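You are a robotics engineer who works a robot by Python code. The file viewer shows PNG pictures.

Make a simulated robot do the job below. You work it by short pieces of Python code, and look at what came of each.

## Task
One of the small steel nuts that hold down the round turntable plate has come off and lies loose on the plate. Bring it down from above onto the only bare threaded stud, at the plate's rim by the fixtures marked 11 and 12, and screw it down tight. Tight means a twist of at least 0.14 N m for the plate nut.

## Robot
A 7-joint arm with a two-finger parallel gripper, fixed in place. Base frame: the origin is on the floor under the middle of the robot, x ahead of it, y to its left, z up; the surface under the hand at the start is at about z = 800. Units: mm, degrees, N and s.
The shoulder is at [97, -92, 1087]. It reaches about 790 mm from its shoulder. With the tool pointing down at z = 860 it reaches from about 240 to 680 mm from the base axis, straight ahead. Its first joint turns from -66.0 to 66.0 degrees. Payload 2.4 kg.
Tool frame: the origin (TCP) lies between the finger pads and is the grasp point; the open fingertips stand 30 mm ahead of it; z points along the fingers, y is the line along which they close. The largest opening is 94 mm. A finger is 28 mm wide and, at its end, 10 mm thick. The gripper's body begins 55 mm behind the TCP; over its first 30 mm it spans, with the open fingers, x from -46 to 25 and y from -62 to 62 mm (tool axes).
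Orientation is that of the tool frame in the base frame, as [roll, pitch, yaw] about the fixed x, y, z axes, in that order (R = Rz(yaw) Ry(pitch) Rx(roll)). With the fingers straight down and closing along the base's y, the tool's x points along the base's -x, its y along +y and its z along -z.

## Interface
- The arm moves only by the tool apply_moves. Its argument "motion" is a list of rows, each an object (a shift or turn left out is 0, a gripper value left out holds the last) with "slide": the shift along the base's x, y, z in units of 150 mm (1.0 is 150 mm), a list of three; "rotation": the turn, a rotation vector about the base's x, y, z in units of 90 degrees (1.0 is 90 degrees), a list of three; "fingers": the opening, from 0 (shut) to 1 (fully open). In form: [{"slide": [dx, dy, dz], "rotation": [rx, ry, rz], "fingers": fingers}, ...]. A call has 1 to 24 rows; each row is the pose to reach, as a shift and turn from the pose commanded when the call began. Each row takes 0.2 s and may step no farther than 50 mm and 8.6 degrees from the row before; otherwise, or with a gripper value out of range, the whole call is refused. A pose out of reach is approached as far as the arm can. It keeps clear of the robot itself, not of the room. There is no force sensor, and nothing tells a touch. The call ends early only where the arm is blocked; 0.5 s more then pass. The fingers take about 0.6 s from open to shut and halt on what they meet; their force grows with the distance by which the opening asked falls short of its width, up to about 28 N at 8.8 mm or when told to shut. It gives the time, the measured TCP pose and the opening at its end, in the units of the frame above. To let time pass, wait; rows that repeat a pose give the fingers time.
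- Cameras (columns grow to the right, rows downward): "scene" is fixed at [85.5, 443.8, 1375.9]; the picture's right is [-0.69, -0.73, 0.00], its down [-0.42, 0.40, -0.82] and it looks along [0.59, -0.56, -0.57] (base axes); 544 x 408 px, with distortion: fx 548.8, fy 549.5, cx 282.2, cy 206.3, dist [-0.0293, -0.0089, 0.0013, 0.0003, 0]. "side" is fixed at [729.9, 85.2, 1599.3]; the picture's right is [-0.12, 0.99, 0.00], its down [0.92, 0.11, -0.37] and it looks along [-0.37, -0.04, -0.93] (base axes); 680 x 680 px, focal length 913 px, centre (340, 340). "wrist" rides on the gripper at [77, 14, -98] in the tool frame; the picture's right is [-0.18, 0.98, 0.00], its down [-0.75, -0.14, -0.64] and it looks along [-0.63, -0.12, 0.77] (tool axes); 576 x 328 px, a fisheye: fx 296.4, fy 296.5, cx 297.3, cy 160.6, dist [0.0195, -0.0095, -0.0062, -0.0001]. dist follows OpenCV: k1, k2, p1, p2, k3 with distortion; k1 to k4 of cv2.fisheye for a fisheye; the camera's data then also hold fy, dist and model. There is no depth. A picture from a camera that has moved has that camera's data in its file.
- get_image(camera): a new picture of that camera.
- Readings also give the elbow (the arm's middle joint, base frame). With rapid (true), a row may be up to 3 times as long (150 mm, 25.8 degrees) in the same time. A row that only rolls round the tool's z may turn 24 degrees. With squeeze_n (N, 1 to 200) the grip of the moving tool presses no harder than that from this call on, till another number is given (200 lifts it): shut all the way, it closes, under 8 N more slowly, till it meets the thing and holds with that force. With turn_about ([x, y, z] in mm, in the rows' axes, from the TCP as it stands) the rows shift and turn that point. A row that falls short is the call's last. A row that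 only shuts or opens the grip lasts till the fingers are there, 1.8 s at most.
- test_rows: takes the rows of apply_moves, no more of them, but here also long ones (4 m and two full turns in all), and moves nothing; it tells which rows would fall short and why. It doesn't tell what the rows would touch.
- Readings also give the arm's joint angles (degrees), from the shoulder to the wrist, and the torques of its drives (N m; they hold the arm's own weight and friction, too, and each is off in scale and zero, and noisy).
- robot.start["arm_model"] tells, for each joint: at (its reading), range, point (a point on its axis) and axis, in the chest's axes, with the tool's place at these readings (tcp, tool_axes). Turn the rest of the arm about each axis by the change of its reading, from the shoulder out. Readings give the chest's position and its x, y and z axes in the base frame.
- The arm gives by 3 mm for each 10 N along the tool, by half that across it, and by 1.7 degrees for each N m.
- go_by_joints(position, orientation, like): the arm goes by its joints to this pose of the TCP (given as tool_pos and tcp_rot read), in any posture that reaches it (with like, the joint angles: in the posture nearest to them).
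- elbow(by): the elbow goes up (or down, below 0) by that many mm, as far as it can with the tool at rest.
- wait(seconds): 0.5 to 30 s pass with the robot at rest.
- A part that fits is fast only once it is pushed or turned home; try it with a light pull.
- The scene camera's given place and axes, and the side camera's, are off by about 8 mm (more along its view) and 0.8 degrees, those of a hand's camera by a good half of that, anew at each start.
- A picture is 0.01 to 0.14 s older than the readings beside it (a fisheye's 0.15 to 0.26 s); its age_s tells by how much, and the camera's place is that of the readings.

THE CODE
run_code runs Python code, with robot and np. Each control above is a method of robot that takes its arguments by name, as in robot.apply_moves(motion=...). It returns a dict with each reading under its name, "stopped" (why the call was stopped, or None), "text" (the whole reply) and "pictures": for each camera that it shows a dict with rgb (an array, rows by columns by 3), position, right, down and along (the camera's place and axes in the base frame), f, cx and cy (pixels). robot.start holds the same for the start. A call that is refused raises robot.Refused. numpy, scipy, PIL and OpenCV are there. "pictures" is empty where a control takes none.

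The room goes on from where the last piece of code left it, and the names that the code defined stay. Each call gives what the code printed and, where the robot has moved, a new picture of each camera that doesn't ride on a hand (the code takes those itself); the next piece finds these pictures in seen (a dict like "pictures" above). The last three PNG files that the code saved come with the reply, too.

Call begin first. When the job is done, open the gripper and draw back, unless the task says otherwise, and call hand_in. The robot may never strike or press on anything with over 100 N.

Request:
begin()

```text
The code runs in /workdir/runs/start0.
clock: 0.0
tool_pos: [402.7, -119.5, 1011.6]
tcp_rot: [-180.0, 0.1, 179.9]
width: 94.1
joint angles: [43.5, -38.4, 16.2, 121.9, 0.1, 41.8, -5.2]
joint torques: [0.0, 0.03, -6.29, -3.23, -0.01, -0.02, 0.0]
elbow: [205.7, -104.4, 1391.9]
chest position: [0.2, 0.3, 1119.5]
chest axes: [[1.0, -0.0002, 0.0], [0.0002, 1.0, 0.0], [0.0, 0.0, 1.0]]
at 0 s; pictures: scene, side
```

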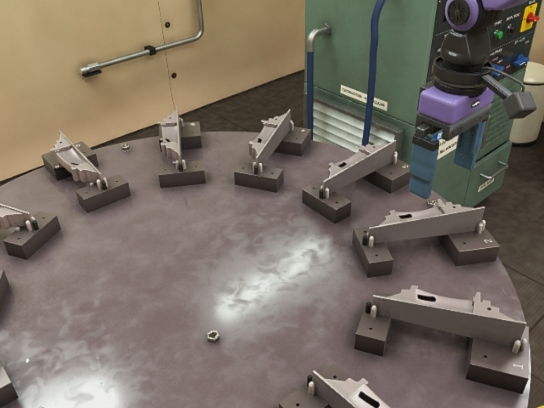

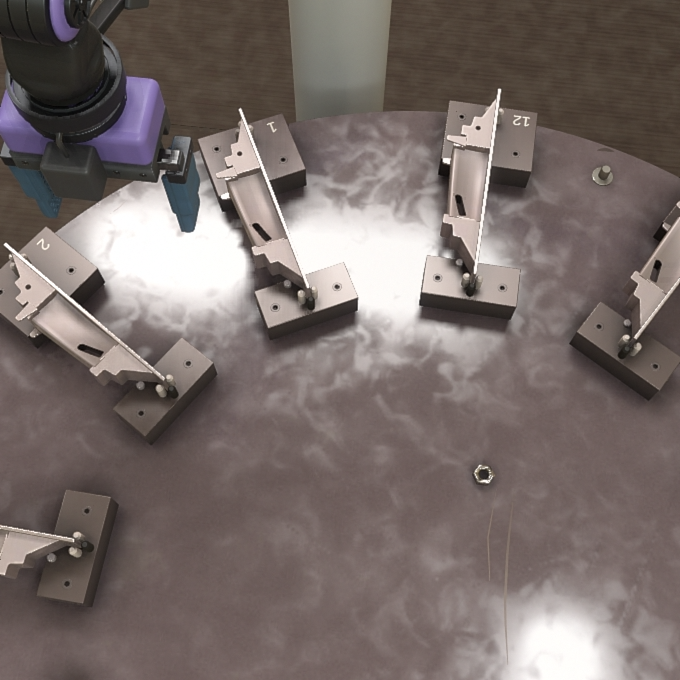

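```python
import numpy as np, cv2
from PIL import Image
s=robot.start
for k,v in s.items():
    if k!='pictures': print(k, v)
for c,p in s['pictures'].items():
    print(c,{k:(v if k!='rgb' else v.shape) for k,v in p.items()})
r=robot.get_image(camera='wrist')
print(r.keys()); print(r['text'])
p=r['pictures']['wrist']
print({k:(v if k!='rgb' else v.shape) for k,v in p.items()})
Image.fromarray(p['rgb']).resize((1152,656),Image.LANCZOS).save('w.png')
im=Image.fromarray(s['pictures']['side']['rgb'])
a=im.crop((560,130,650,220)).resize((540,540),Image.BICUBIC); b=im.crop((440,430,530,520)).resize((540,540),Image.BICUBIC)
o=Image.new('RGB',(1080,540)); o.paste(a,(0,0)); o.paste(b,(540,0)); o.save('c.png')
```

```text
stopped None
text clock: 0.0
tool_pos: [402.7, -119.5, 1011.6]
tcp_rot: [-180.0, 0.1, 179.9]
width: 94.1
joint angles: [43.5, -38.4, 16.2, 121.9, 0.1, 41.8, -5.2]
joint torques: [0.0, 0.03, -6.29, -3.23, -0.01, -0.02, 0.0]
elbow: [205.7, -104.4, 1391.9]
chest position: [0.2, 0.3, 1119.5]
chest axes: [[1.0, -0.0002, 0.0], [0.0002, 1.0, 0.0], [0.0, 0.0, 1.0]]
clock 0.0
tool_pos [402.7, -119.5, 1011.6]
tcp_rot [-180.0, 0.1, 179.9]
width 94.1
joint angles [43.5, -38.4, 16.2, 121.9, 0.1, 41.8, -5.2]
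joint torques [0.0, 0.03, -6.29, -3.23, -0.01, -0.02, 0.0]
elbow [205.7, -104.4, 1391.9]
chest position [0.2, 0.3, 1119.5]
chest axes [[1.0, -0.0002, 0.0], [0.0002, 1.0, 0.0], [0.0, 0.0, 1.0]]
arm_model {'at': [43.55, -38.45, 16.2, 121.91, 0.08, 41.78, -5.16], 'range': [[-64.0, 64.0], [-129.0, 129.0], [-84.0, 118.0], [2.0, 147.0], [-164.0, 164.0], [-115.0, 115.0], [-172.0, 172.0]], 'point': [[0.0, 0.0, -113.0], [97.1, -92.3, -33.0], [97.1, -92.3, 0.0], [203.4, -101.8, 272.3], [280.2, -108.7, 225.9], [401.8, -119.5, 89.9], [401.9, -119.5, 26.9]], 'axis': [[0.0, 0.0, -1.0], [0.0, 0.0, -1.0], [0.0889, 0.996, 0.0], [0.0889, 0.996, 0.0], [0.6651, -0.0594, -0.7444], [0.09, 0.9959, 0.001], [0.0021, 0.0008, -1.0]], 'slides': [False, False, False, False, False, False, False], 'tcp': [402.2, -119.4, -108.1], 'tool_axes': [[-1.0, 0.0001, -0.0021], [0.0001, 1.0, 0.0008], [0.0021, 0.0008, -1.0]]}
scene {'position': array([  85.5,  443.8, 1375.9]), 'right': array([-0.6886, -0.7251,  0.    ]), 'down': array([-0.4167,  0.3957, -0.8184]), 'along': array([ 0.5935, -0.5636, -0.5746]), 'f': 548.8, 'cx': 282.2, 'cy': 206.3, 'fy': 549.5, 'dist': array([-0.0293, -0.0089,  0.0013,  0.0003,  0.    ]), 'model': 'radial', 'age_s': 0.046, 'rgb': (408, 544, 3)}
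wrist {'position': array([ 324.3, -104.7, 1110.2]), 'right': array([0.1852, 0.9826, 0.0026]), 'down': array([ 0.7517, -0.1433,  0.6437]), 'along': array([ 0.6329, -0.1173, -0.7653]), 'f': 296.4, 'cx': 297.3, 'cy': 160.6, 'fy': 296.5, 'dist': array([ 0.0195, -0.0095, -0.0062, -0.0001]), 'model': 'fisheye', 'age_s': 0.165, 'rgb': (328, 576, 3)}
side {'position': array([ 729.9,   85.2, 1599.3]), 'right': array([-0.1206,  0.9927,  0.    ]), 'down': array([ 0.9223,  0.1121, -0.3697]), 'along': array([-0.367 , -0.0446, -0.9291]), 'f': 913.2, 'cx': 340.0, 'cy': 340.0, 'age_s': 0.045, 'rgb': (680, 680, 3)}
dict_keys(['stopped', 'text', 'taken', 'pictures'])
taken
{'position': array([ 324.3, -104.7, 1110.2]), 'right': array([0.1852, 0.9826, 0.0026]), 'down': array([ 0.7517, -0.1433,  0.6437]), 'along': array([ 0.6329, -0.1173, -0.7653]), 'f': 296.4, 'cx': 297.3, 'cy': 160.6, 'fy': 296.5, 'dist': array([ 0.0195, -0.0095, -0.0062, -0.0001]), 'model': 'fisheye', 'age_s': 0.165, 'rgb': (328, 576, 3)}
at 0 s; pictures: w.png, c.png
```

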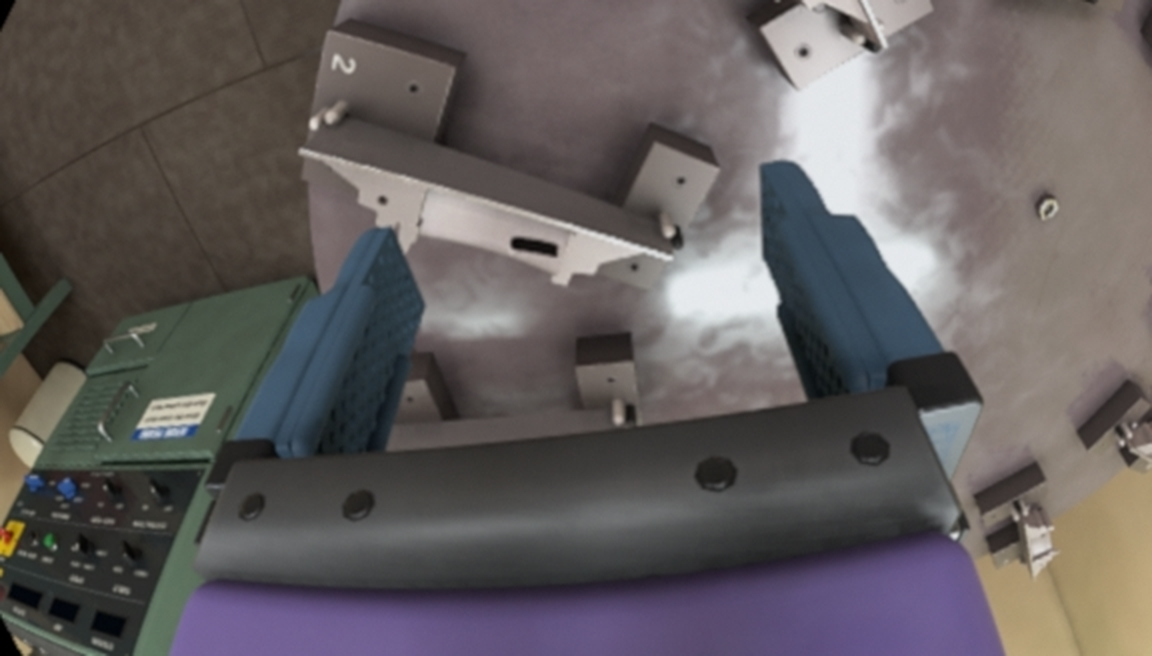

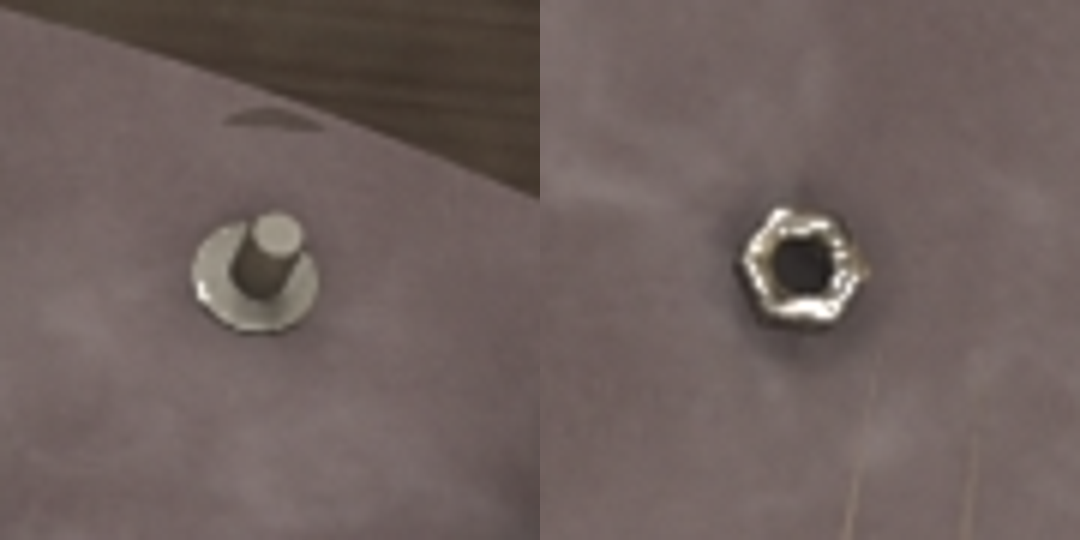

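```python
from scipy.spatial.transform import Rotation as Rot
from scipy.optimize import least_squares
def Kmat(p): return np.array([[p['f'],0,p['cx']],[0,p.get('fy',p['f']),p['cy']],[0,0,1.]])
def Rcam(p):
    M=np.array([p['right'],p['down'],p['along']],float).T
    U,_,V=np.linalg.svd(M); return U@V
def ray(p,uv):
    uv=np.array(uv,float).reshape(1,1,2); K=Kmat(p)
    m=p.get('model')
    if m=='fisheye': n=cv2.fisheye.undistortPoints(uv,K,np.array(p['dist'],float)).ravel()
    elif m=='radial': n=cv2.undistortPoints(uv,K,np.array(p['dist'],float)).ravel()
    else: n=np.array([(uv[0,0,0]-p['cx'])/p['f'],(uv[0,0,1]-p['cy'])/p['f']])
    d=Rcam(p)@np.array([n[0],n[1],1]); return np.array(p['position'],float),d/np.linalg.norm(d)
def proj(p,X):
    X=np.array(X,float).reshape(-1,3); Xc=(X-p['position'])@Rcam(p); K=Kmat(p); m=p.get('model')
    if m=='fisheye':
        r=np.hypot(Xc[:,0],Xc[:,1]); th=np.arctan2(r,Xc[:,2]); k=p['dist']
        td=th*(1+k[0]*th**2+k[1]*th**4+k[2]*th**6+k[3]*th**8); s=td/np.maximum(r,1e-9)
        return np.c_[K[0,0]*Xc[:,0]*s+K[0,2],K[1,1]*Xc[:,1]*s+K[1,2]]
    if m=='radial': return cv2.projectPoints(Xc,np.zeros(3),np.zeros(3),K,np.array(p['dist'],float))[0].reshape(-1,2)
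    return np.c_[K[0,0]*Xc[:,0]/Xc[:,2]+K[0,2],K[1,1]*Xc[:,1]/Xc[:,2]+K[1,2]]
def onz(p,uv,z):
    o,d=ray(p,uv); return o+d*(z-o[2])/d[2]
def tri(obs):
    A=np.zeros((3,3));b=np.zeros(3)
    for p,uv in obs:
        o,d=ray(p,uv);M=np.eye(3)-np.outer(d,d);A+=M;b+=M@o
    X=np.linalg.solve(A,b)
    return X,[proj(p,X)[0]-uv for p,uv in obs]
S=robot.start['pictures']
np.set_printoptions(precision=2,suppress=True)
print(tri([(S['side'],(483.5,474)),(S['scene'],(213,336)),(S['wrist'],(523.5,103.5))]))
print(onz(S['side'],(483.5,474),805),onz(S['scene'],(213,336),805),onz(S['wrist'],(523.5,103.5),805))
print('stud',onz(S['side'],(602.5,176),801))
for uv in [(537,113),(527,186),(520,270),(515,320),(572,340),(605,302),(680,205),(499,90),(474,290)]:
    print(uv,onz(S['side'],uv,820))
```

```text
(array([523.73, 175.62, 811.47]), [array([-13.24,  -7.58]), array([-10.71,  -0.46]), array([ 0.59, -3.  ])])
[527.46 188.46 805.  ] [518.1  162.47 805.  ] [533.03 181.94 805.  ]
stud [204.94 289.35 801.  ]
(537, 113) [150.65 217.09 820.  ]
(527, 186) [237.87 210.87 820.  ]
(520, 270) [330.65 208.46 820.  ]
(515, 320) [382.71 206.35 820.  ]
(572, 340) [396.37 259.32 820.  ]
(605, 302) [354.3  288.87 820.  ]
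(680, 205) [241.29 360.06 820.  ]
(499, 90) [126.99 177.03 820.  ]
(474, 290) [356.74 166.6  820.  ]
at 0 s; pictures: none, as the robot has not moved
```

```python
R0=np.diag([-1.,1,-1])
def Rz(a): return Rot.from_euler('z',a,degrees=True).as_matrix()
def rpy2R(e): return Rot.from_euler('xyz',e,degrees=True).as_matrix()
cmdP=np.array(robot.start['tool_pos'],float); cmdR=rpy2R(robot.start['tcp_rot']); last=robot.start
def rows_to(P,R,step=40,rstep=8,fingers=None):
    d=np.array(P,float)-cmdP; rv=Rot.from_matrix(R@cmdR.T).as_rotvec(degrees=True)
    n=int(max(1,np.ceil(np.linalg.norm(d)/step),np.ceil(np.linalg.norm(rv)/rstep)))
    rows=[]
    for i in range(1,n+1):
        r={'slide':list(map(float,d*i/n/150)),'rotation':list(map(float,rv*i/n/90))}
        if fingers is not None: r['fingers']=float(fingers)
        rows.append(r)
    return rows,d,rv,n
def st(r):
    return f"t={r['clock']} pos={r['tool_pos']} rot={r['tcp_rot']} w={r['width']} q={r['joint angles']} tq={r['joint torques']} stop={r['stopped']}"
def go(P=None,R=None,step=40,rstep=8,fingers=None,verbose=True,**kw):
    global cmdP,cmdR,last
    P=cmdP.copy() if P is None else np.array(P,float); R=cmdR.copy() if R is None else R
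    while True:
        rows,d,rv,n=rows_to(P,R,step,rstep,fingers)
        k=min(n,24)
        r=robot.apply_moves(motion=rows[:k],**kw); last=r
        cmdP=cmdP+d*k/n; cmdR=Rot.from_rotvec(rv*k/n,degrees=True).as_matrix()@cmdR
        if r['stopped']: print('STOPPED',r['text']); break
        if k==n: break
    if verbose: print(st(r))
    return r
views=[]
def snap(cam='wrist',keep=True):
    p=robot.get_image(camera=cam)['pictures'][cam]
    p['tp']=np.array(last['tool_pos'],float); p['tr']=rpy2R(last['tcp_rot']); p['w']=last['width']; p['cmdP']=cmdP.copy(); p['cmdR']=cmdR.copy()
    if keep and cam=='wrist': views.append(p)
    return p
def save(p,name='w.png',sc=2):
    im=Image.fromarray(p['rgb']); im.resize((im.width*sc,im.height*sc),Image.BICUBIC).save(name)
def crop(p,uv,h=40,sc=6):
    u,v=int(round(uv[0])),int(round(uv[1]))
    return Image.fromarray(p['rgb']).crop((u-h,v-h,u+h,v+h)).resize((2*h*sc,2*h*sc),Image.BICUBIC)
def montage(ims,name,cols=3):
    w,h=ims[0].size; rws=(len(ims)+cols-1)//cols
    o=Image.new('RGB',(w*min(cols,len(ims)),h*rws))
    for i,m in enumerate(ims): o.paste(m,((i%cols)*w,(i//cols)*h))
    o.save(name)
rows,*_=rows_to([525,178,960],R0)
print(robot.test_rows(motion=rows)['text'])
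go([525,178,1000],R0); r=go([525,178,930],R0)
print(r['text']); print(r['pictures'].keys())
robot.wait(seconds=0.5)
p=snap(); save(p)
```

```text
every row is in reach
t=2.3 pos=[524.1, 178.6, 1000.2] rot=[-179.9, 0.0, 179.8] w=94.1 q=[8.8, -35.6, 38.8, 86.0, -0.1, 55.2, 27.0] tq=[0.53, -0.18, -9.52, -3.55, 0.12, -0.07, -0.05] stop=None
t=3.2 pos=[524.1, 178.6, 931.4] rot=[-180.0, 0.1, 179.9] w=94.1 q=[8.8, -35.6, 46.8, 88.3, 0.0, 44.8, 26.9] tq=[0.18, -0.06, -9.68, -3.21, 0.02, -0.13, 0.04] stop=None
clock: 3.2
tool_pos: [524.1, 178.6, 931.4]
tcp_rot: [-180.0, 0.1, 179.9]
width: 94.1
joint angles: [8.8, -35.6, 46.8, 88.3, 0.0, 44.8, 26.9]
joint torques: [0.18, -0.06, -9.68, -3.21, 0.02, -0.13, 0.04]
elbow: [337.0, 82.3, 1302.4]
joints allow a turn about the tool's z of: [150.0, -200.0]
chest position: [0.2, 0.3, 1119.5]
chest axes: [[1.0, 0.0, 0.0], [0.0, 1.0, 0.0], [0.0, 0.0, 1.0]]
dict_keys([])
at 4 s; pictures: scene, side, w.png
```

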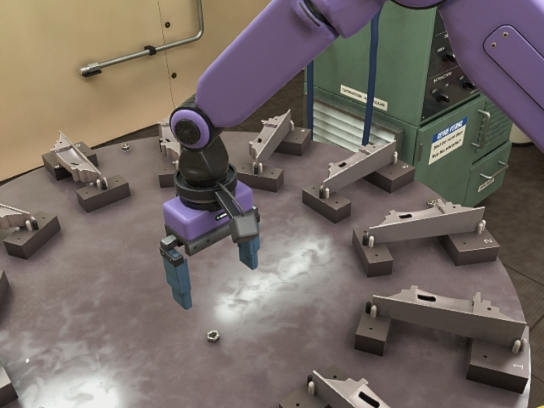

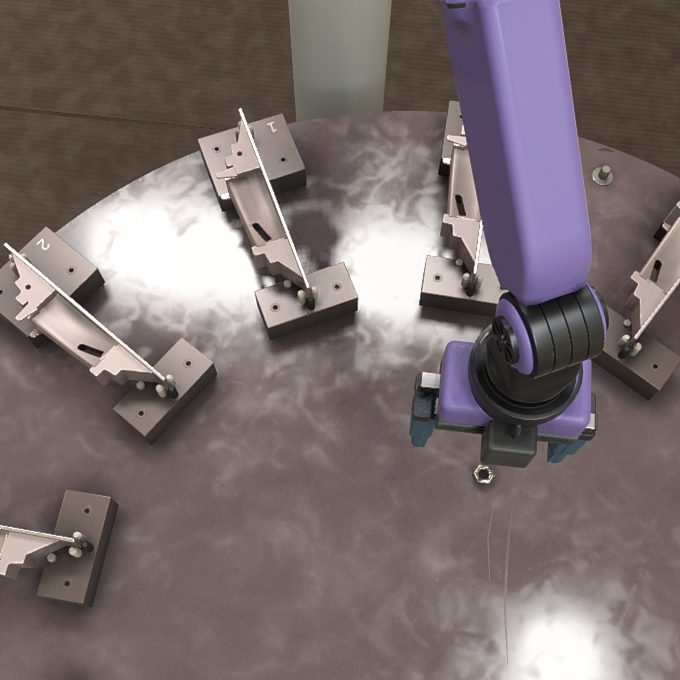

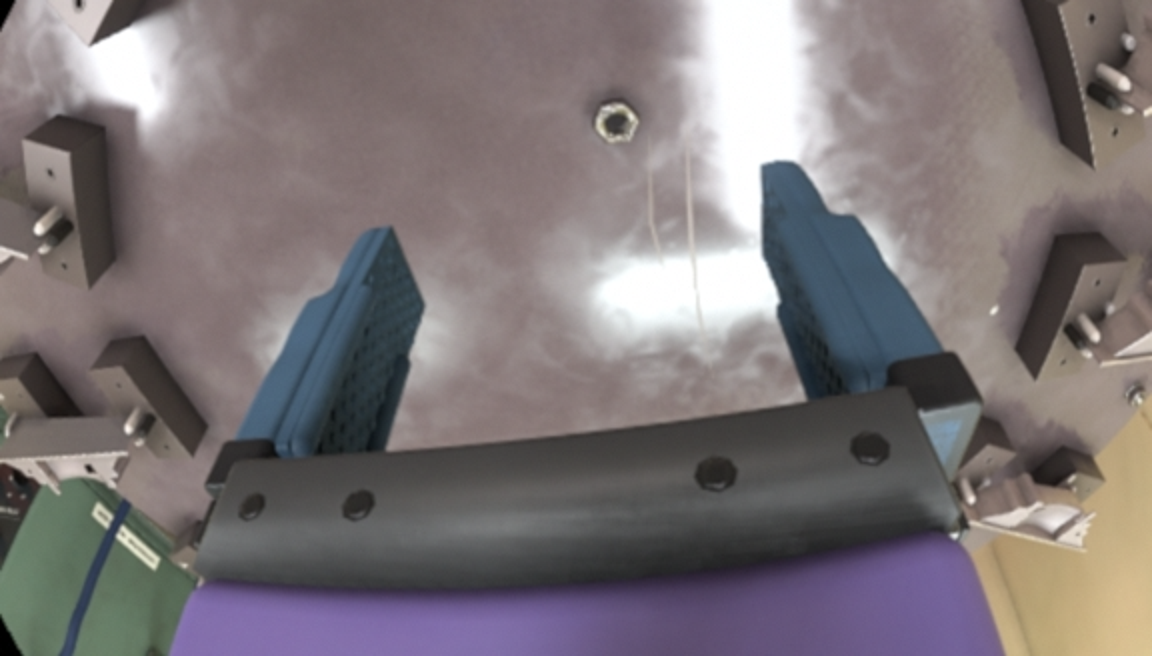

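```python
def settle(t=0.5):
    global last
    last=robot.wait(seconds=t); return last
ims=[]
def tilt(ax,a): return Rot.from_euler(ax,a,degrees=True).as_matrix()
poses=[([525,178,880],R0),([525,178,880],Rz(45)@R0),([525,178,880],Rz(90)@R0),([525,178,880],Rz(150)@R0),([525,178,880],Rz(-45)@R0),([525,178,880],Rz(-90)@R0),([525,178,880],Rz(-140)@R0)]
for P,R in poses:
    if np.linalg.norm(Rot.from_matrix(R@cmdR.T).as_rotvec(degrees=True))>100 : go(P,R0,verbose=False)
    go(P,R); settle(); p=snap(); ims.append(crop(p,proj(p,[525,178,808])[0],30,6))
montage(ims,'c.png',4); save(p)
```

```text
t=4.5 pos=[524.6, 176.9, 880.2] rot=[-180.0, 0.1, 179.9] w=94.1 q=[11.4, -38.9, 54.1, 86.5, -0.1, 39.3, 27.5] tq=[-0.06, 0.1, -10.14, -2.86, 0.07, -0.09, -0.03] stop=None
t=6.6 pos=[524.8, 177.4, 880.2] rot=[179.9, 0.0, -135.1] w=94.1 q=[14.0, -42.1, 54.8, 84.9, 0.2, 40.2, -17.1] tq=[-0.04, 0.07, -10.06, -3.09, 0.01, -0.01, -0.06] stop=None
t=8.7 pos=[525.0, 177.0, 879.8] rot=[179.9, 0.0, -89.7] w=94.1 q=[16.5, -45.0, 55.5, 83.5, 0.2, 41.1, -62.0] tq=[0.42, -0.16, -9.93, -3.48, 0.02, -0.01, -0.01] stop=None
t=11.1 pos=[525.0, 176.8, 879.9] rot=[179.8, 0.1, -29.7] w=94.1 q=[21.6, -51.2, 56.9, 80.2, -0.1, 43.2, -120.6] tq=[-0.28, -0.11, -10.45, -3.35, 0.01, -0.02, 0.06] stop=None
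t=17.3 pos=[524.8, 177.2, 880.2] rot=[-179.9, 0.2, 135.0] w=94.1 q=[6.1, -32.3, 53.2, 88.6, -0.2, 38.2, 71.4] tq=[-0.31, 0.34, -9.95, -2.75, 0.03, -0.03, 0.04] stop=None
t=19.3 pos=[524.9, 177.4, 880.2] rot=[-179.8, 0.0, 89.8] w=94.1 q=[1.1, -25.9, 52.5, 90.3, 0.0, 37.3, 115.1] tq=[-0.38, 0.3, -10.02, -2.87, 0.01, -0.08, 0.03] stop=None
t=21.4 pos=[525.3, 178.1, 879.1] rot=[179.8, 0.0, 40.3] w=94.1 q=[-4.9, -18.2, 51.8, 91.9, -0.3, 36.3, 163.1] tq=[-0.39, 0.36, -9.46, -3.37, 0.06, 0.03, 0.03] stop=None
at 22 s; pictures: scene, side, c.png, w.png
```

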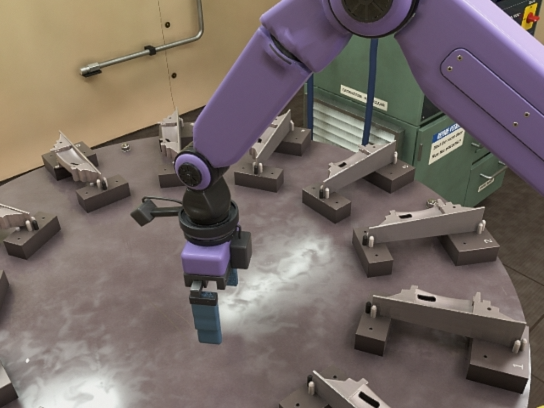

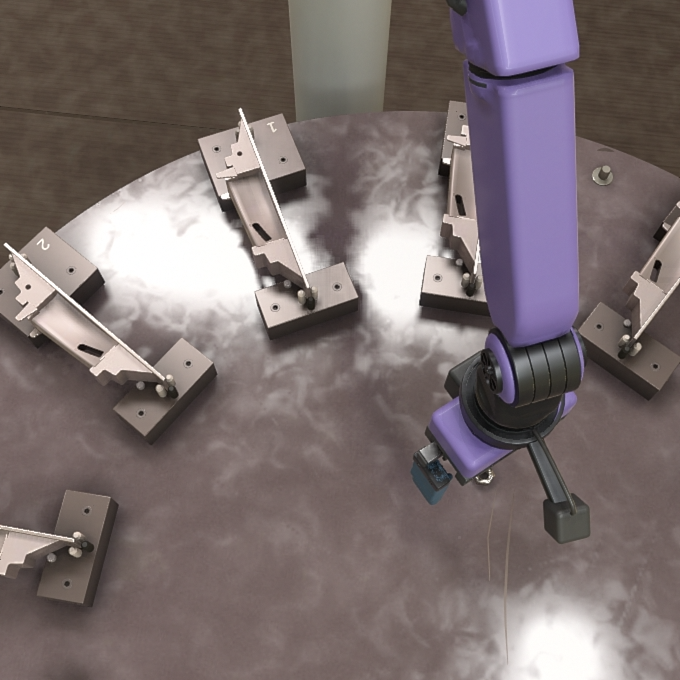

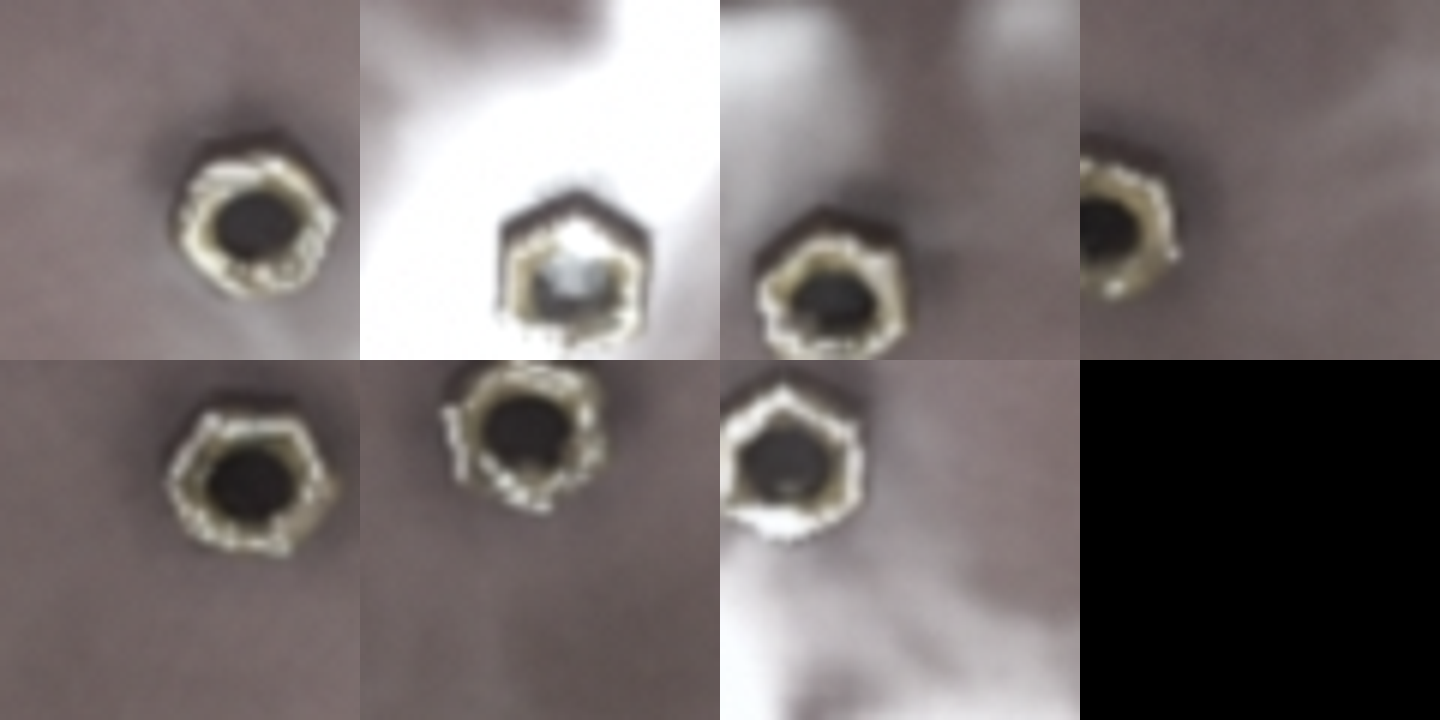

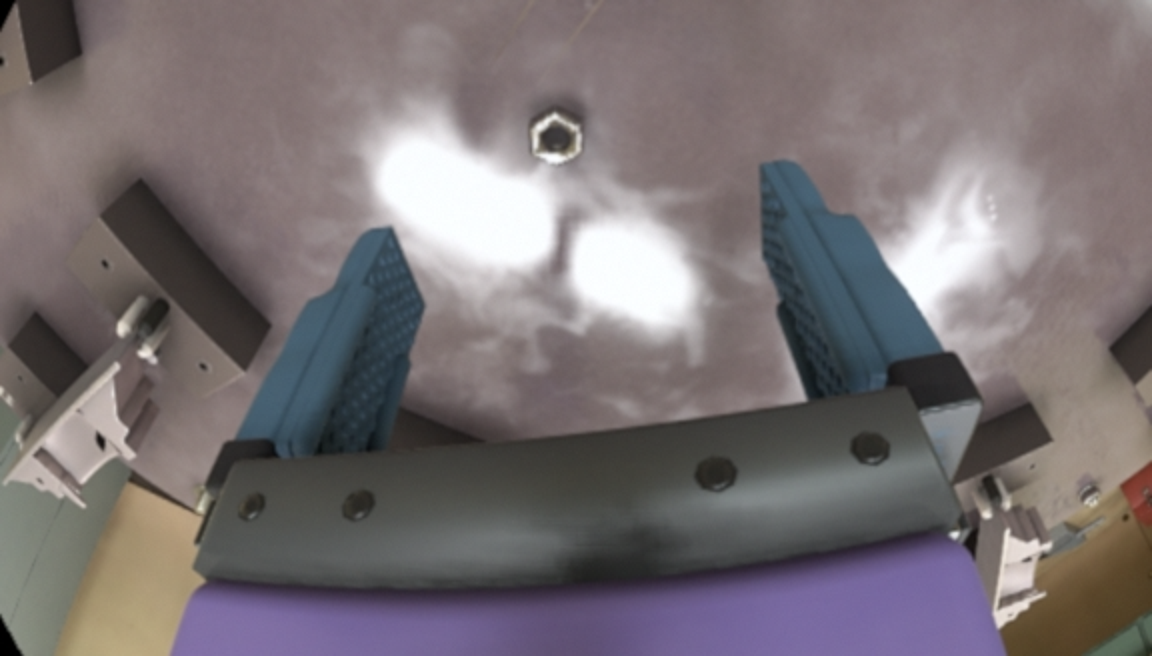

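```python
go([525,178,900],Rz(-60)@R0,verbose=False)
poses=[([527,189,900],R0),([490,189,890],R0),([527,130,890],R0),([527,240,890],R0),([560,189,870],R0),([527,189,890],tilt('x',20)@R0),([527,189,890],tilt('x',-20)@R0),([527,189,890],tilt('y',-20)@R0),([500,189,885],tilt('y',15)@R0),([527,189,860],R0)]
for P,R in poses:
    go(P,R); settle(); p=snap()
X0=np.array([527,188,806])
ims=[crop(p,proj(p,X0)[0],30,5) for p in views]
montage(ims,'c.png',5); save(p)
for p in views: print(proj(p,X0)[0], (p['position']-p['tp'])@p['tr'], Rot.from_matrix(p['tr'].T@Rcam(p)).as_rotvec(degrees=True))
```

```text
t=26.3 pos=[527.3, 187.5, 901.9] rot=[179.9, 0.1, 180.0] w=94.1 q=[8.0, -35.8, 51.5, 86.4, 0.1, 42.0, 27.7] tq=[0.37, -0.15, -9.84, -3.55, 0.08, 0.03, -0.02] stop=None
t=27.4 pos=[489.2, 189.4, 891.0] rot=[179.9, 0.2, 180.0] w=94.1 q=[11.8, -42.9, 49.2, 94.7, 0.0, 35.8, 31.2] tq=[-0.36, 0.69, -9.2, -3.2, 0.11, 0.07, -0.01] stop=None
t=28.7 pos=[526.2, 129.6, 890.0] rot=[179.8, 0.0, 180.0] w=94.1 q=[15.6, -38.1, 51.0, 90.8, 0.3, 38.1, 22.3] tq=[0.23, 0.12, -9.8, -2.76, -0.08, -0.04, 0.05] stop=None
t=30.2 pos=[527.9, 240.5, 888.2] rot=[-180.0, 0.1, 179.9] w=94.1 q=[3.9, -36.4, 56.4, 78.6, 0.0, 44.9, 32.6] tq=[0.01, -0.18, -10.75, -3.44, 0.11, -0.06, -0.02] stop=None
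t=31.5 pos=[559.7, 188.6, 869.7] rot=[179.8, 0.0, 180.0] w=94.1 q=[7.0, -32.7, 60.2, 75.5, 0.2, 44.2, 25.5] tq=[0.22, 0.24, -10.45, -3.06, -0.05, -0.09, 0.04] stop=None
t=33.0 pos=[526.5, 189.5, 890.6] rot=[160.0, 0.4, 180.0] w=94.1 q=[19.6, -42.2, 52.9, 89.8, 34.5, 33.8, -5.8] tq=[-0.06, 0.08, -10.12, -3.12, 0.25, 0.1, 0.03] stop=None
t=34.9 pos=[526.9, 189.1, 890.3] rot=[-160.1, -0.1, 180.0] w=94.1 q=[-1.5, -31.2, 58.1, 77.8, -19.9, 56.8, 45.6] tq=[-0.22, 0.27, -10.12, -3.41, -0.2, 0.29, -0.03] stop=None
t=36.5 pos=[526.4, 189.0, 890.2] rot=[-179.9, 20.1, -179.9] w=94.1 q=[14.3, -48.5, 48.6, 100.5, -38.9, 17.9, 69.9] tq=[-0.37, 0.6, -9.13, -3.14, 0.01, -0.07, -0.05] stop=None
t=38.5 pos=[499.1, 189.3, 885.1] rot=[179.6, -15.0, 180.0] w=94.1 q=[5.2, -30.9, 57.4, 79.4, 8.1, 56.9, 20.4] tq=[0.18, -0.48, -10.29, -2.71, 0.04, 0.16, 0.08] stop=None
t=39.7 pos=[525.7, 187.8, 860.2] rot=[179.9, -0.2, -180.0] w=94.1 q=[6.5, -33.8, 57.2, 85.4, 0.3, 37.5, 27.1] tq=[0.07, -0.32, -10.47, -2.91, -0.06, -0.1, 0.07] stop=None
[311.7   55.22] [ 77.45  12.66 -97.64] [-29.01 -34.82  95.96]
[314.04  79.76] [ 76.46  14.97 -98.13] [-29.07 -34.89  95.9 ]
[306.43  89.95] [ 76.04  15.81 -98.07] [-29.01 -34.96  95.84]
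[296.91  93.77] [ 75.58  14.14 -98.61] [-28.99 -34.86  95.99]
[284.45  86.8 ] [ 76.24  12.69 -97.79] [-28.96 -34.95  96.01]
[308.94  72.17] [ 77.95  15.49 -97.53] [-28.9  -34.7   96.16]
[297.87  68.27] [ 79.33  14.73 -97.86] [-28.9  -34.83  96.13]
[284.66  70.63] [ 76.87  14.3  -99.91] [-28.93 -34.85  96.01]
[295.24  66.12] [ 75.83  15.67 -97.51] [-28.99 -34.82  95.97]
[303.58 120.32] [ 76.03  14.97 -97.61] [-29.09 -34.82  96.05]
[381.75  62.72] [ 76.43  15.77 -97.81] [-29.02 -34.81  96.04]
[220.32  90.11] [ 77.83  15.17 -98.61] [-28.99 -34.78  96.07]
[282.7   37.53] [ 77.43  15.67 -97.81] [-29.03 -34.92  96.02]
[250.64  86.18] [ 76.86  15.39 -96.77] [-29.01 -35.07  96.01]
[340.81  70.9 ] [ 76.85  13.29 -98.28] [-28.89 -34.84  96.14]
[286.72  36.29] [ 77.05  14.83 -97.27] [-29.08 -34.9   96.07]
[305.14 142.98] [ 75.12  15.61 -98.29] [-28.86 -34.73  96.02]
[295.54  96.89] [ 75.94  15.77 -96.81] [-28.96 -34.88  96.06]
at 40 s; pictures: scene, side, c.png, w.png
```

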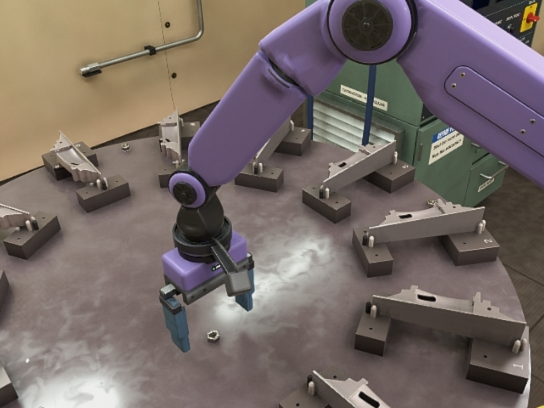

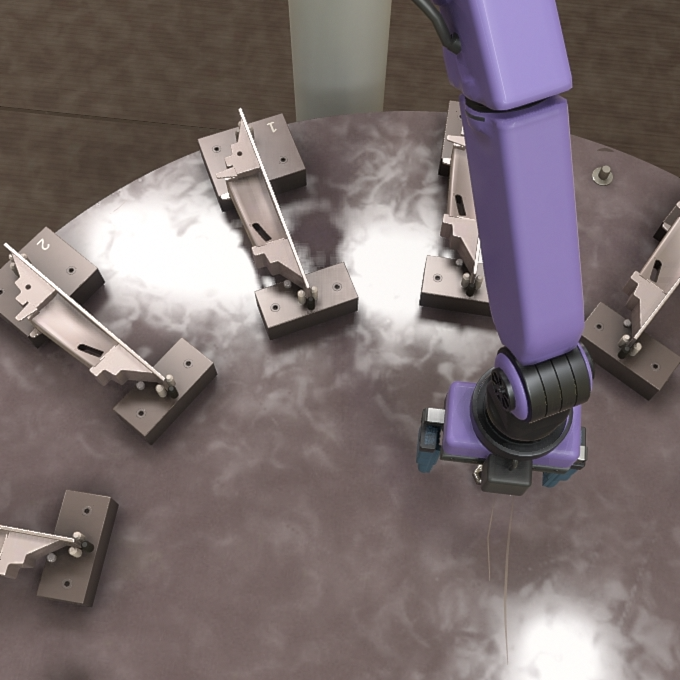

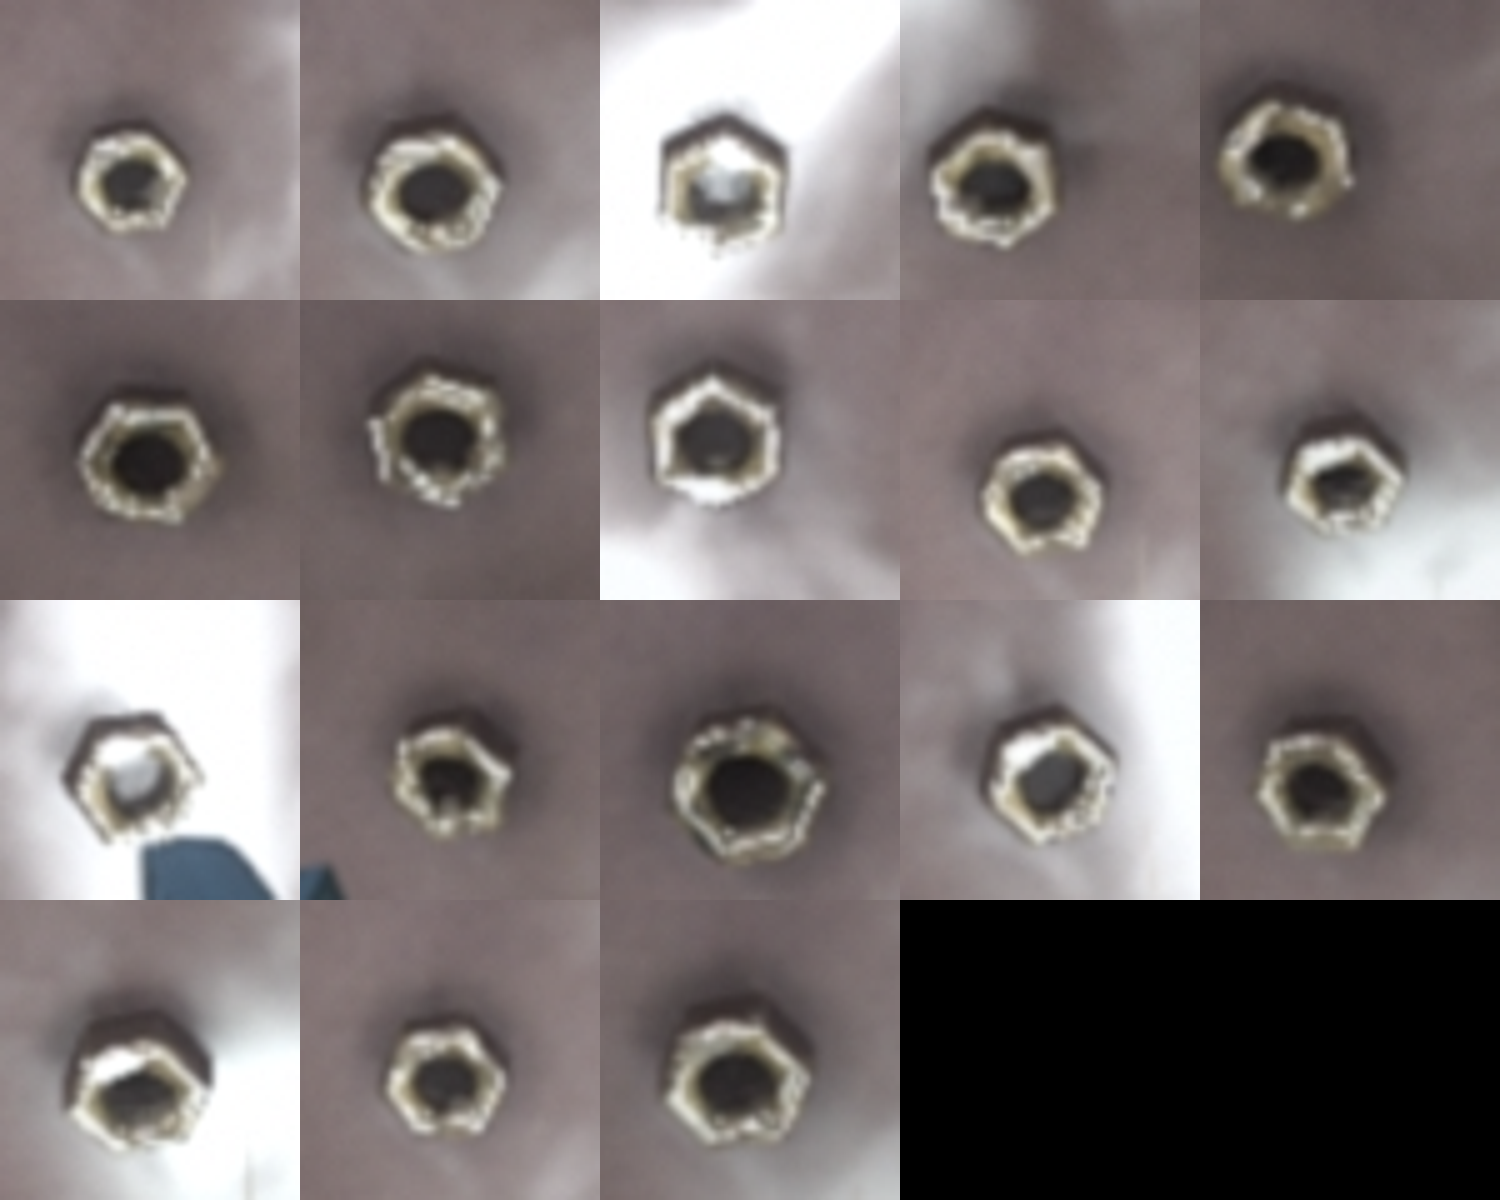

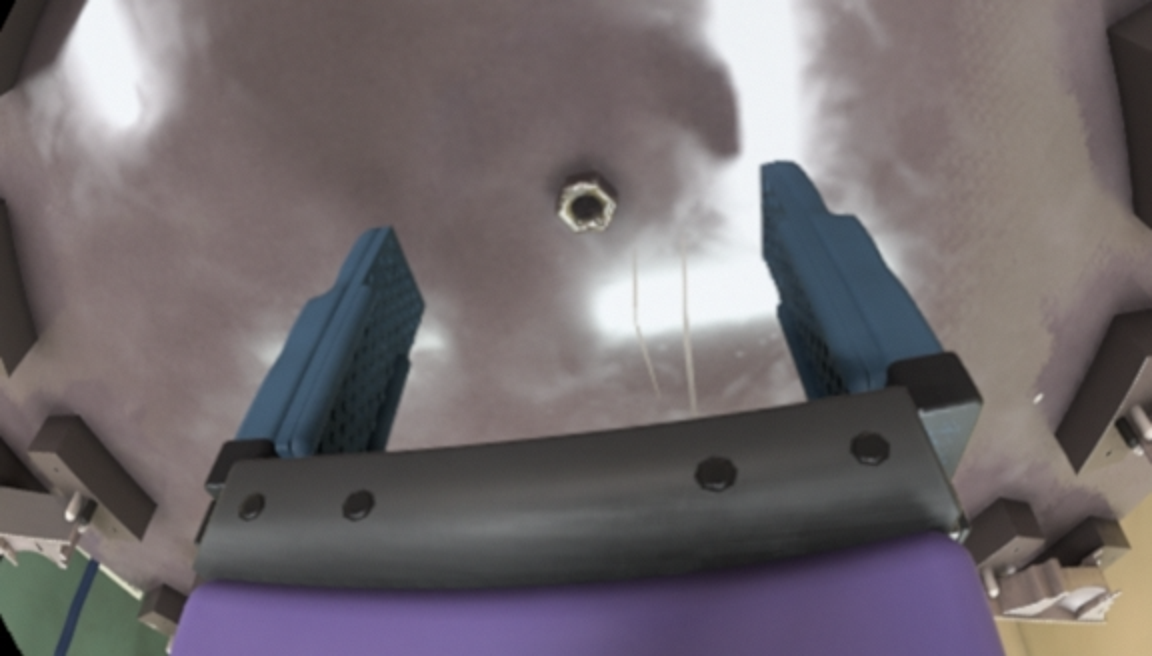

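```python
guess=[(130,184),(435,192),(722,188),(996,187),(1285,161),(148,463),(436,439),(716,441),(1041,499),(1343,488),(134,780),(447,780),(748,790),(1050,778),(1320,790),(140,1098),(446,1082),(738,1083)]
from scipy import ndimage as ndi
uvs=[]
for i,(p,g) in enumerate(zip(views,guess)):
    c=np.round(proj(p,X0)[0]); u=(g[0]%300)/5-30+c[0]-0.5; v=(g[1]%300)/5-30+c[1]-0.5
    uvs.append(np.array([u,v]))
def campose(p,src):
    if src=='cam': return np.array(p['position'],float),Rcam(p)
    if src=='tp': return p['tp']+p['tr']@tC, p['tr']@RC
    if src=='cmd': return p['cmdP']+p['cmdR']@tC, p['cmdR']@RC
tC=np.mean([(p['position']-p['tp'])@p['tr'] for p in views],0)
RC=Rot.from_matrix([p['tr'].T@Rcam(p) for p in views]).mean().as_matrix()
print(tC)
def corr(p,x,src='cam'):
    o,R=campose(p,src); q=dict(p)
    Rt=R@RC.T
    q['position']=o+Rt@x[:3]; R2=R@Rot.from_rotvec(x[3:6],degrees=True).as_matrix()
    q['right'],q['down'],q['along']=R2.T; return q
for src in ['cam','tp','cmd']:
    def f(x): return np.r_[np.concatenate([proj(corr(p,x,src),x[6:9])[0]-uv for p,uv in zip(views,uvs)])/0.5,x[:3]/4,x[3:6]/0.5]
    s=least_squares(f,np.r_[np.zeros(6),X0]); res=s.fun[:-6]*0.5
    print(src,s.x,'rms',res.std(),'sd',np.sqrt(np.diag(np.linalg.inv(s.jac.T@s.jac))))
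    print(res.reshape(-1,2).T)
for p in views: 
    o,R=campose(p,'cam'); Rt=R@RC.T
    print(o-Rt@tC-p['cmdP'], p['tp']-p['cmdP'], Rot.from_matrix(Rt@p['cmdR'].T).as_rotvec(degrees=True), Rot.from_matrix(p['tr']@p['cmdR'].T).as_rotvec(degrees=True))
```

```text
[ 76.74  14.83 -97.91]
cam [ -1.     1.5   -5.95   0.96   0.79   0.39 530.3  190.48 810.18] rms 0.8748228195745595 sd [0.81 0.83 0.76 0.26 0.23 0.18 0.11 0.11 0.63]
[[ 1.16  0.94 -0.35 -0.01  0.66  0.14  0.4  -1.19 -0.   -0.99 -0.37 -0.06
  -1.32  0.44  0.98  0.42 -1.11  0.44]
 [ 0.58 -1.41  1.28 -0.15 -0.11  0.65  1.32 -1.08 -2.36 -0.73  0.68  1.37
  -0.28  0.82 -0.25 -0.09 -0.87  0.51]]
tp [  0.77   4.61  -5.33   0.55  -0.13  -0.04 530.3  189.31 807.63] rms 0.7699895369488531 sd [0.83 0.85 0.78 0.26 0.24 0.18 0.11 0.11 0.64]
[[-1.16  0.44  0.69  0.13 -0.06  0.62  0.5   0.45  1.33 -0.57 -0.08  0.73
  -1.41 -0.24 -1.39 -0.45 -0.2   0.63]
 [ 0.09 -0.31  1.36  0.14 -0.01 -0.78 -0.89  0.87 -1.56 -0.64  1.3  -0.3
  -0.29  1.01 -0.18 -0.86  0.27  0.69]]
cmd [  2.25   1.14  -3.2   -0.01   0.98   0.12 530.37 189.77 808.85] rms 0.6312408178560321 sd [0.81 0.83 0.77 0.26 0.24 0.18 0.11 0.11 0.63]
[[-0.95 -0.69  0.54 -0.22  0.3  -0.17  0.51  0.09 -0.38 -0.54  0.83  1.45
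  -0.53  0.86 -0.17 -0.46  0.45 -0.74]
 [-0.68  0.16  1.82  0.    0.07 -0.02  0.01 -0.19  0.35 -0.36  0.64 -0.26
  -0.99  0.77 -0.21 -0.89 -0.15 -0.06]]
[-1.59 -1.43  1.13] [-0.9  0.6  1.4] [ 0.02 -0.1  -0.02] [-0.  -0.1 -0.1]
[-0.14 -0.94  0.85] [-0.6 -1.2  0.5] [-0.02 -0.18  0.01] [-0.  -0.1 -0.1]
[-0.17  0.71  0.41] [-0.1 -0.6  0.1] [ 0.06 -0.07  0.04] [ 0.07  0.07 -0.1 ]
[0.66 0.19 0.52] [ 0.  -1.  -0.2] [0.11 0.09 0.23] [0.1 0.1 0.2]
[0.67 1.36 0.04] [ 0.  -0.9  0.1] [-0.04  0.18 -0.02] [-0.12  0.19  0.  ]
[-0.96  0.86 -0.52] [-0.4 -0.7  0.1] [-0.11  0.04  0.12] [-0.28 -0.    0.2 ]
[-0.32  2.05  0.05] [-0.1 -0.7  0.2] [-0.02  0.09 -0.1 ] [-0.1  0.1 -0. ]
[0.08 0.66 1.06] [ 0.3  0.1 -0.9] [-0.09  0.    0.01] [-0.14  0.01  0.  ]
[ 1.2  -0.56  1.48] [ 0.3 -1.5  1.9] [ 0.11 -0.09  0.06] [ 0.1 -0.1  0. ]
[-0.11  0.4   0.64] [-0.9  0.1  0.9] [ 0.19 -0.15  0.  ] [ 0.1 -0.1  0. ]
[-0.7   0.74 -0.11] [-1.  -0.3  0. ] [ 0.15 -0.1   0.  ] [ 0.1 -0.1  0. ]
[-0.36  0.92 -1.07] [ 0.8  0.5 -1.7] [ 0.16 -0.06 -0.02] [ 0.1 -0.1  0. ]
[-1.08  0.51 -0.31] [-0.5 -0.3 -0.3] [ 0.09 -0.16 -0.01] [ 0.1 -0.1  0. ]
[-0.4   0.99 -0.26] [-0.5  0.4  0.5] [-0.02 -0.31 -0.1 ] [ 0.1 -0.2  0. ]
[-0.58 -1.09  0.92] [-0.3  0.4  0.1] [ 0.2   0.14 -0.13] [ 0.2  0.1 -0. ]
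[-0.47 -0.19 -0.46] [-0.5 -0.2  0.1] [-0.13 -0.09  0.1 ] [-0.19 -0.    0.13]
[ 0.47  1.03 -0.17] [-0.9  0.2  0. ] [ 0.3  -0.05 -0.05] [ 0.29 -0.2  -0.08]
[-0.72 -0.45 -0.6 ] [-1.5 -1.3  0.5] [ 0.09  0.2  -0.05] [ 0.1  0.2 -0. ]
at 40 s; pictures: none, as the robot has not moved
```

```python
fviews={}
go([560,200,900],R0)
for w in [94,50,20,0]:
    go(fingers=w/94,verbose=False); settle(1.0); p=snap(keep=False); fviews[w]=p; print(last['width'])
def grid_crop(p,u0,v0,u1,v1,sc=8,tick=10):
    from PIL import ImageDraw
    im=Image.fromarray(p['rgb']).crop((u0,v0,u1,v1)).resize(((u1-u0)*sc,(v1-v0)*sc),Image.BICUBIC); d=ImageDraw.Draw(im)
    for u in range((u0//tick+1)*tick,u1,tick):
        x=(u-u0+0.5)*sc; d.line([(x,0),(x,8)],fill=(255,255,0)); d.text((x+2,8),str(u),fill=(255,255,0))
    for v in range((v0//tick+1)*tick,v1,tick):
        y=(v-v0+0.5)*sc; d.line([(0,y),(8,y)],fill=(255,255,0)); d.text((10,y-5),str(v),fill=(255,255,0))
    return im
montage([grid_crop(fviews[94],160,95,240,185),grid_crop(fviews[94],360,65,440,155)],'a.png')
montage([grid_crop(fviews[20],245,75,345,175,7),grid_crop(fviews[0],245,75,345,175,7)],'b.png')
save(fviews[20])
```

```text
t=41.1 pos=[559.9, 200.8, 901.2] rot=[179.9, -0.2, -180.0] w=94.1 q=[3.9, -30.0, 56.5, 75.5, 0.3, 48.2, 26.0] tq=[-0.23, -0.25, -10.66, -3.14, -0.04, -0.08, 0.06] stop=None
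94.1
49.8
20.2
0.0
at 48 s; pictures: scene, side, a.png, b.png, w.png
```

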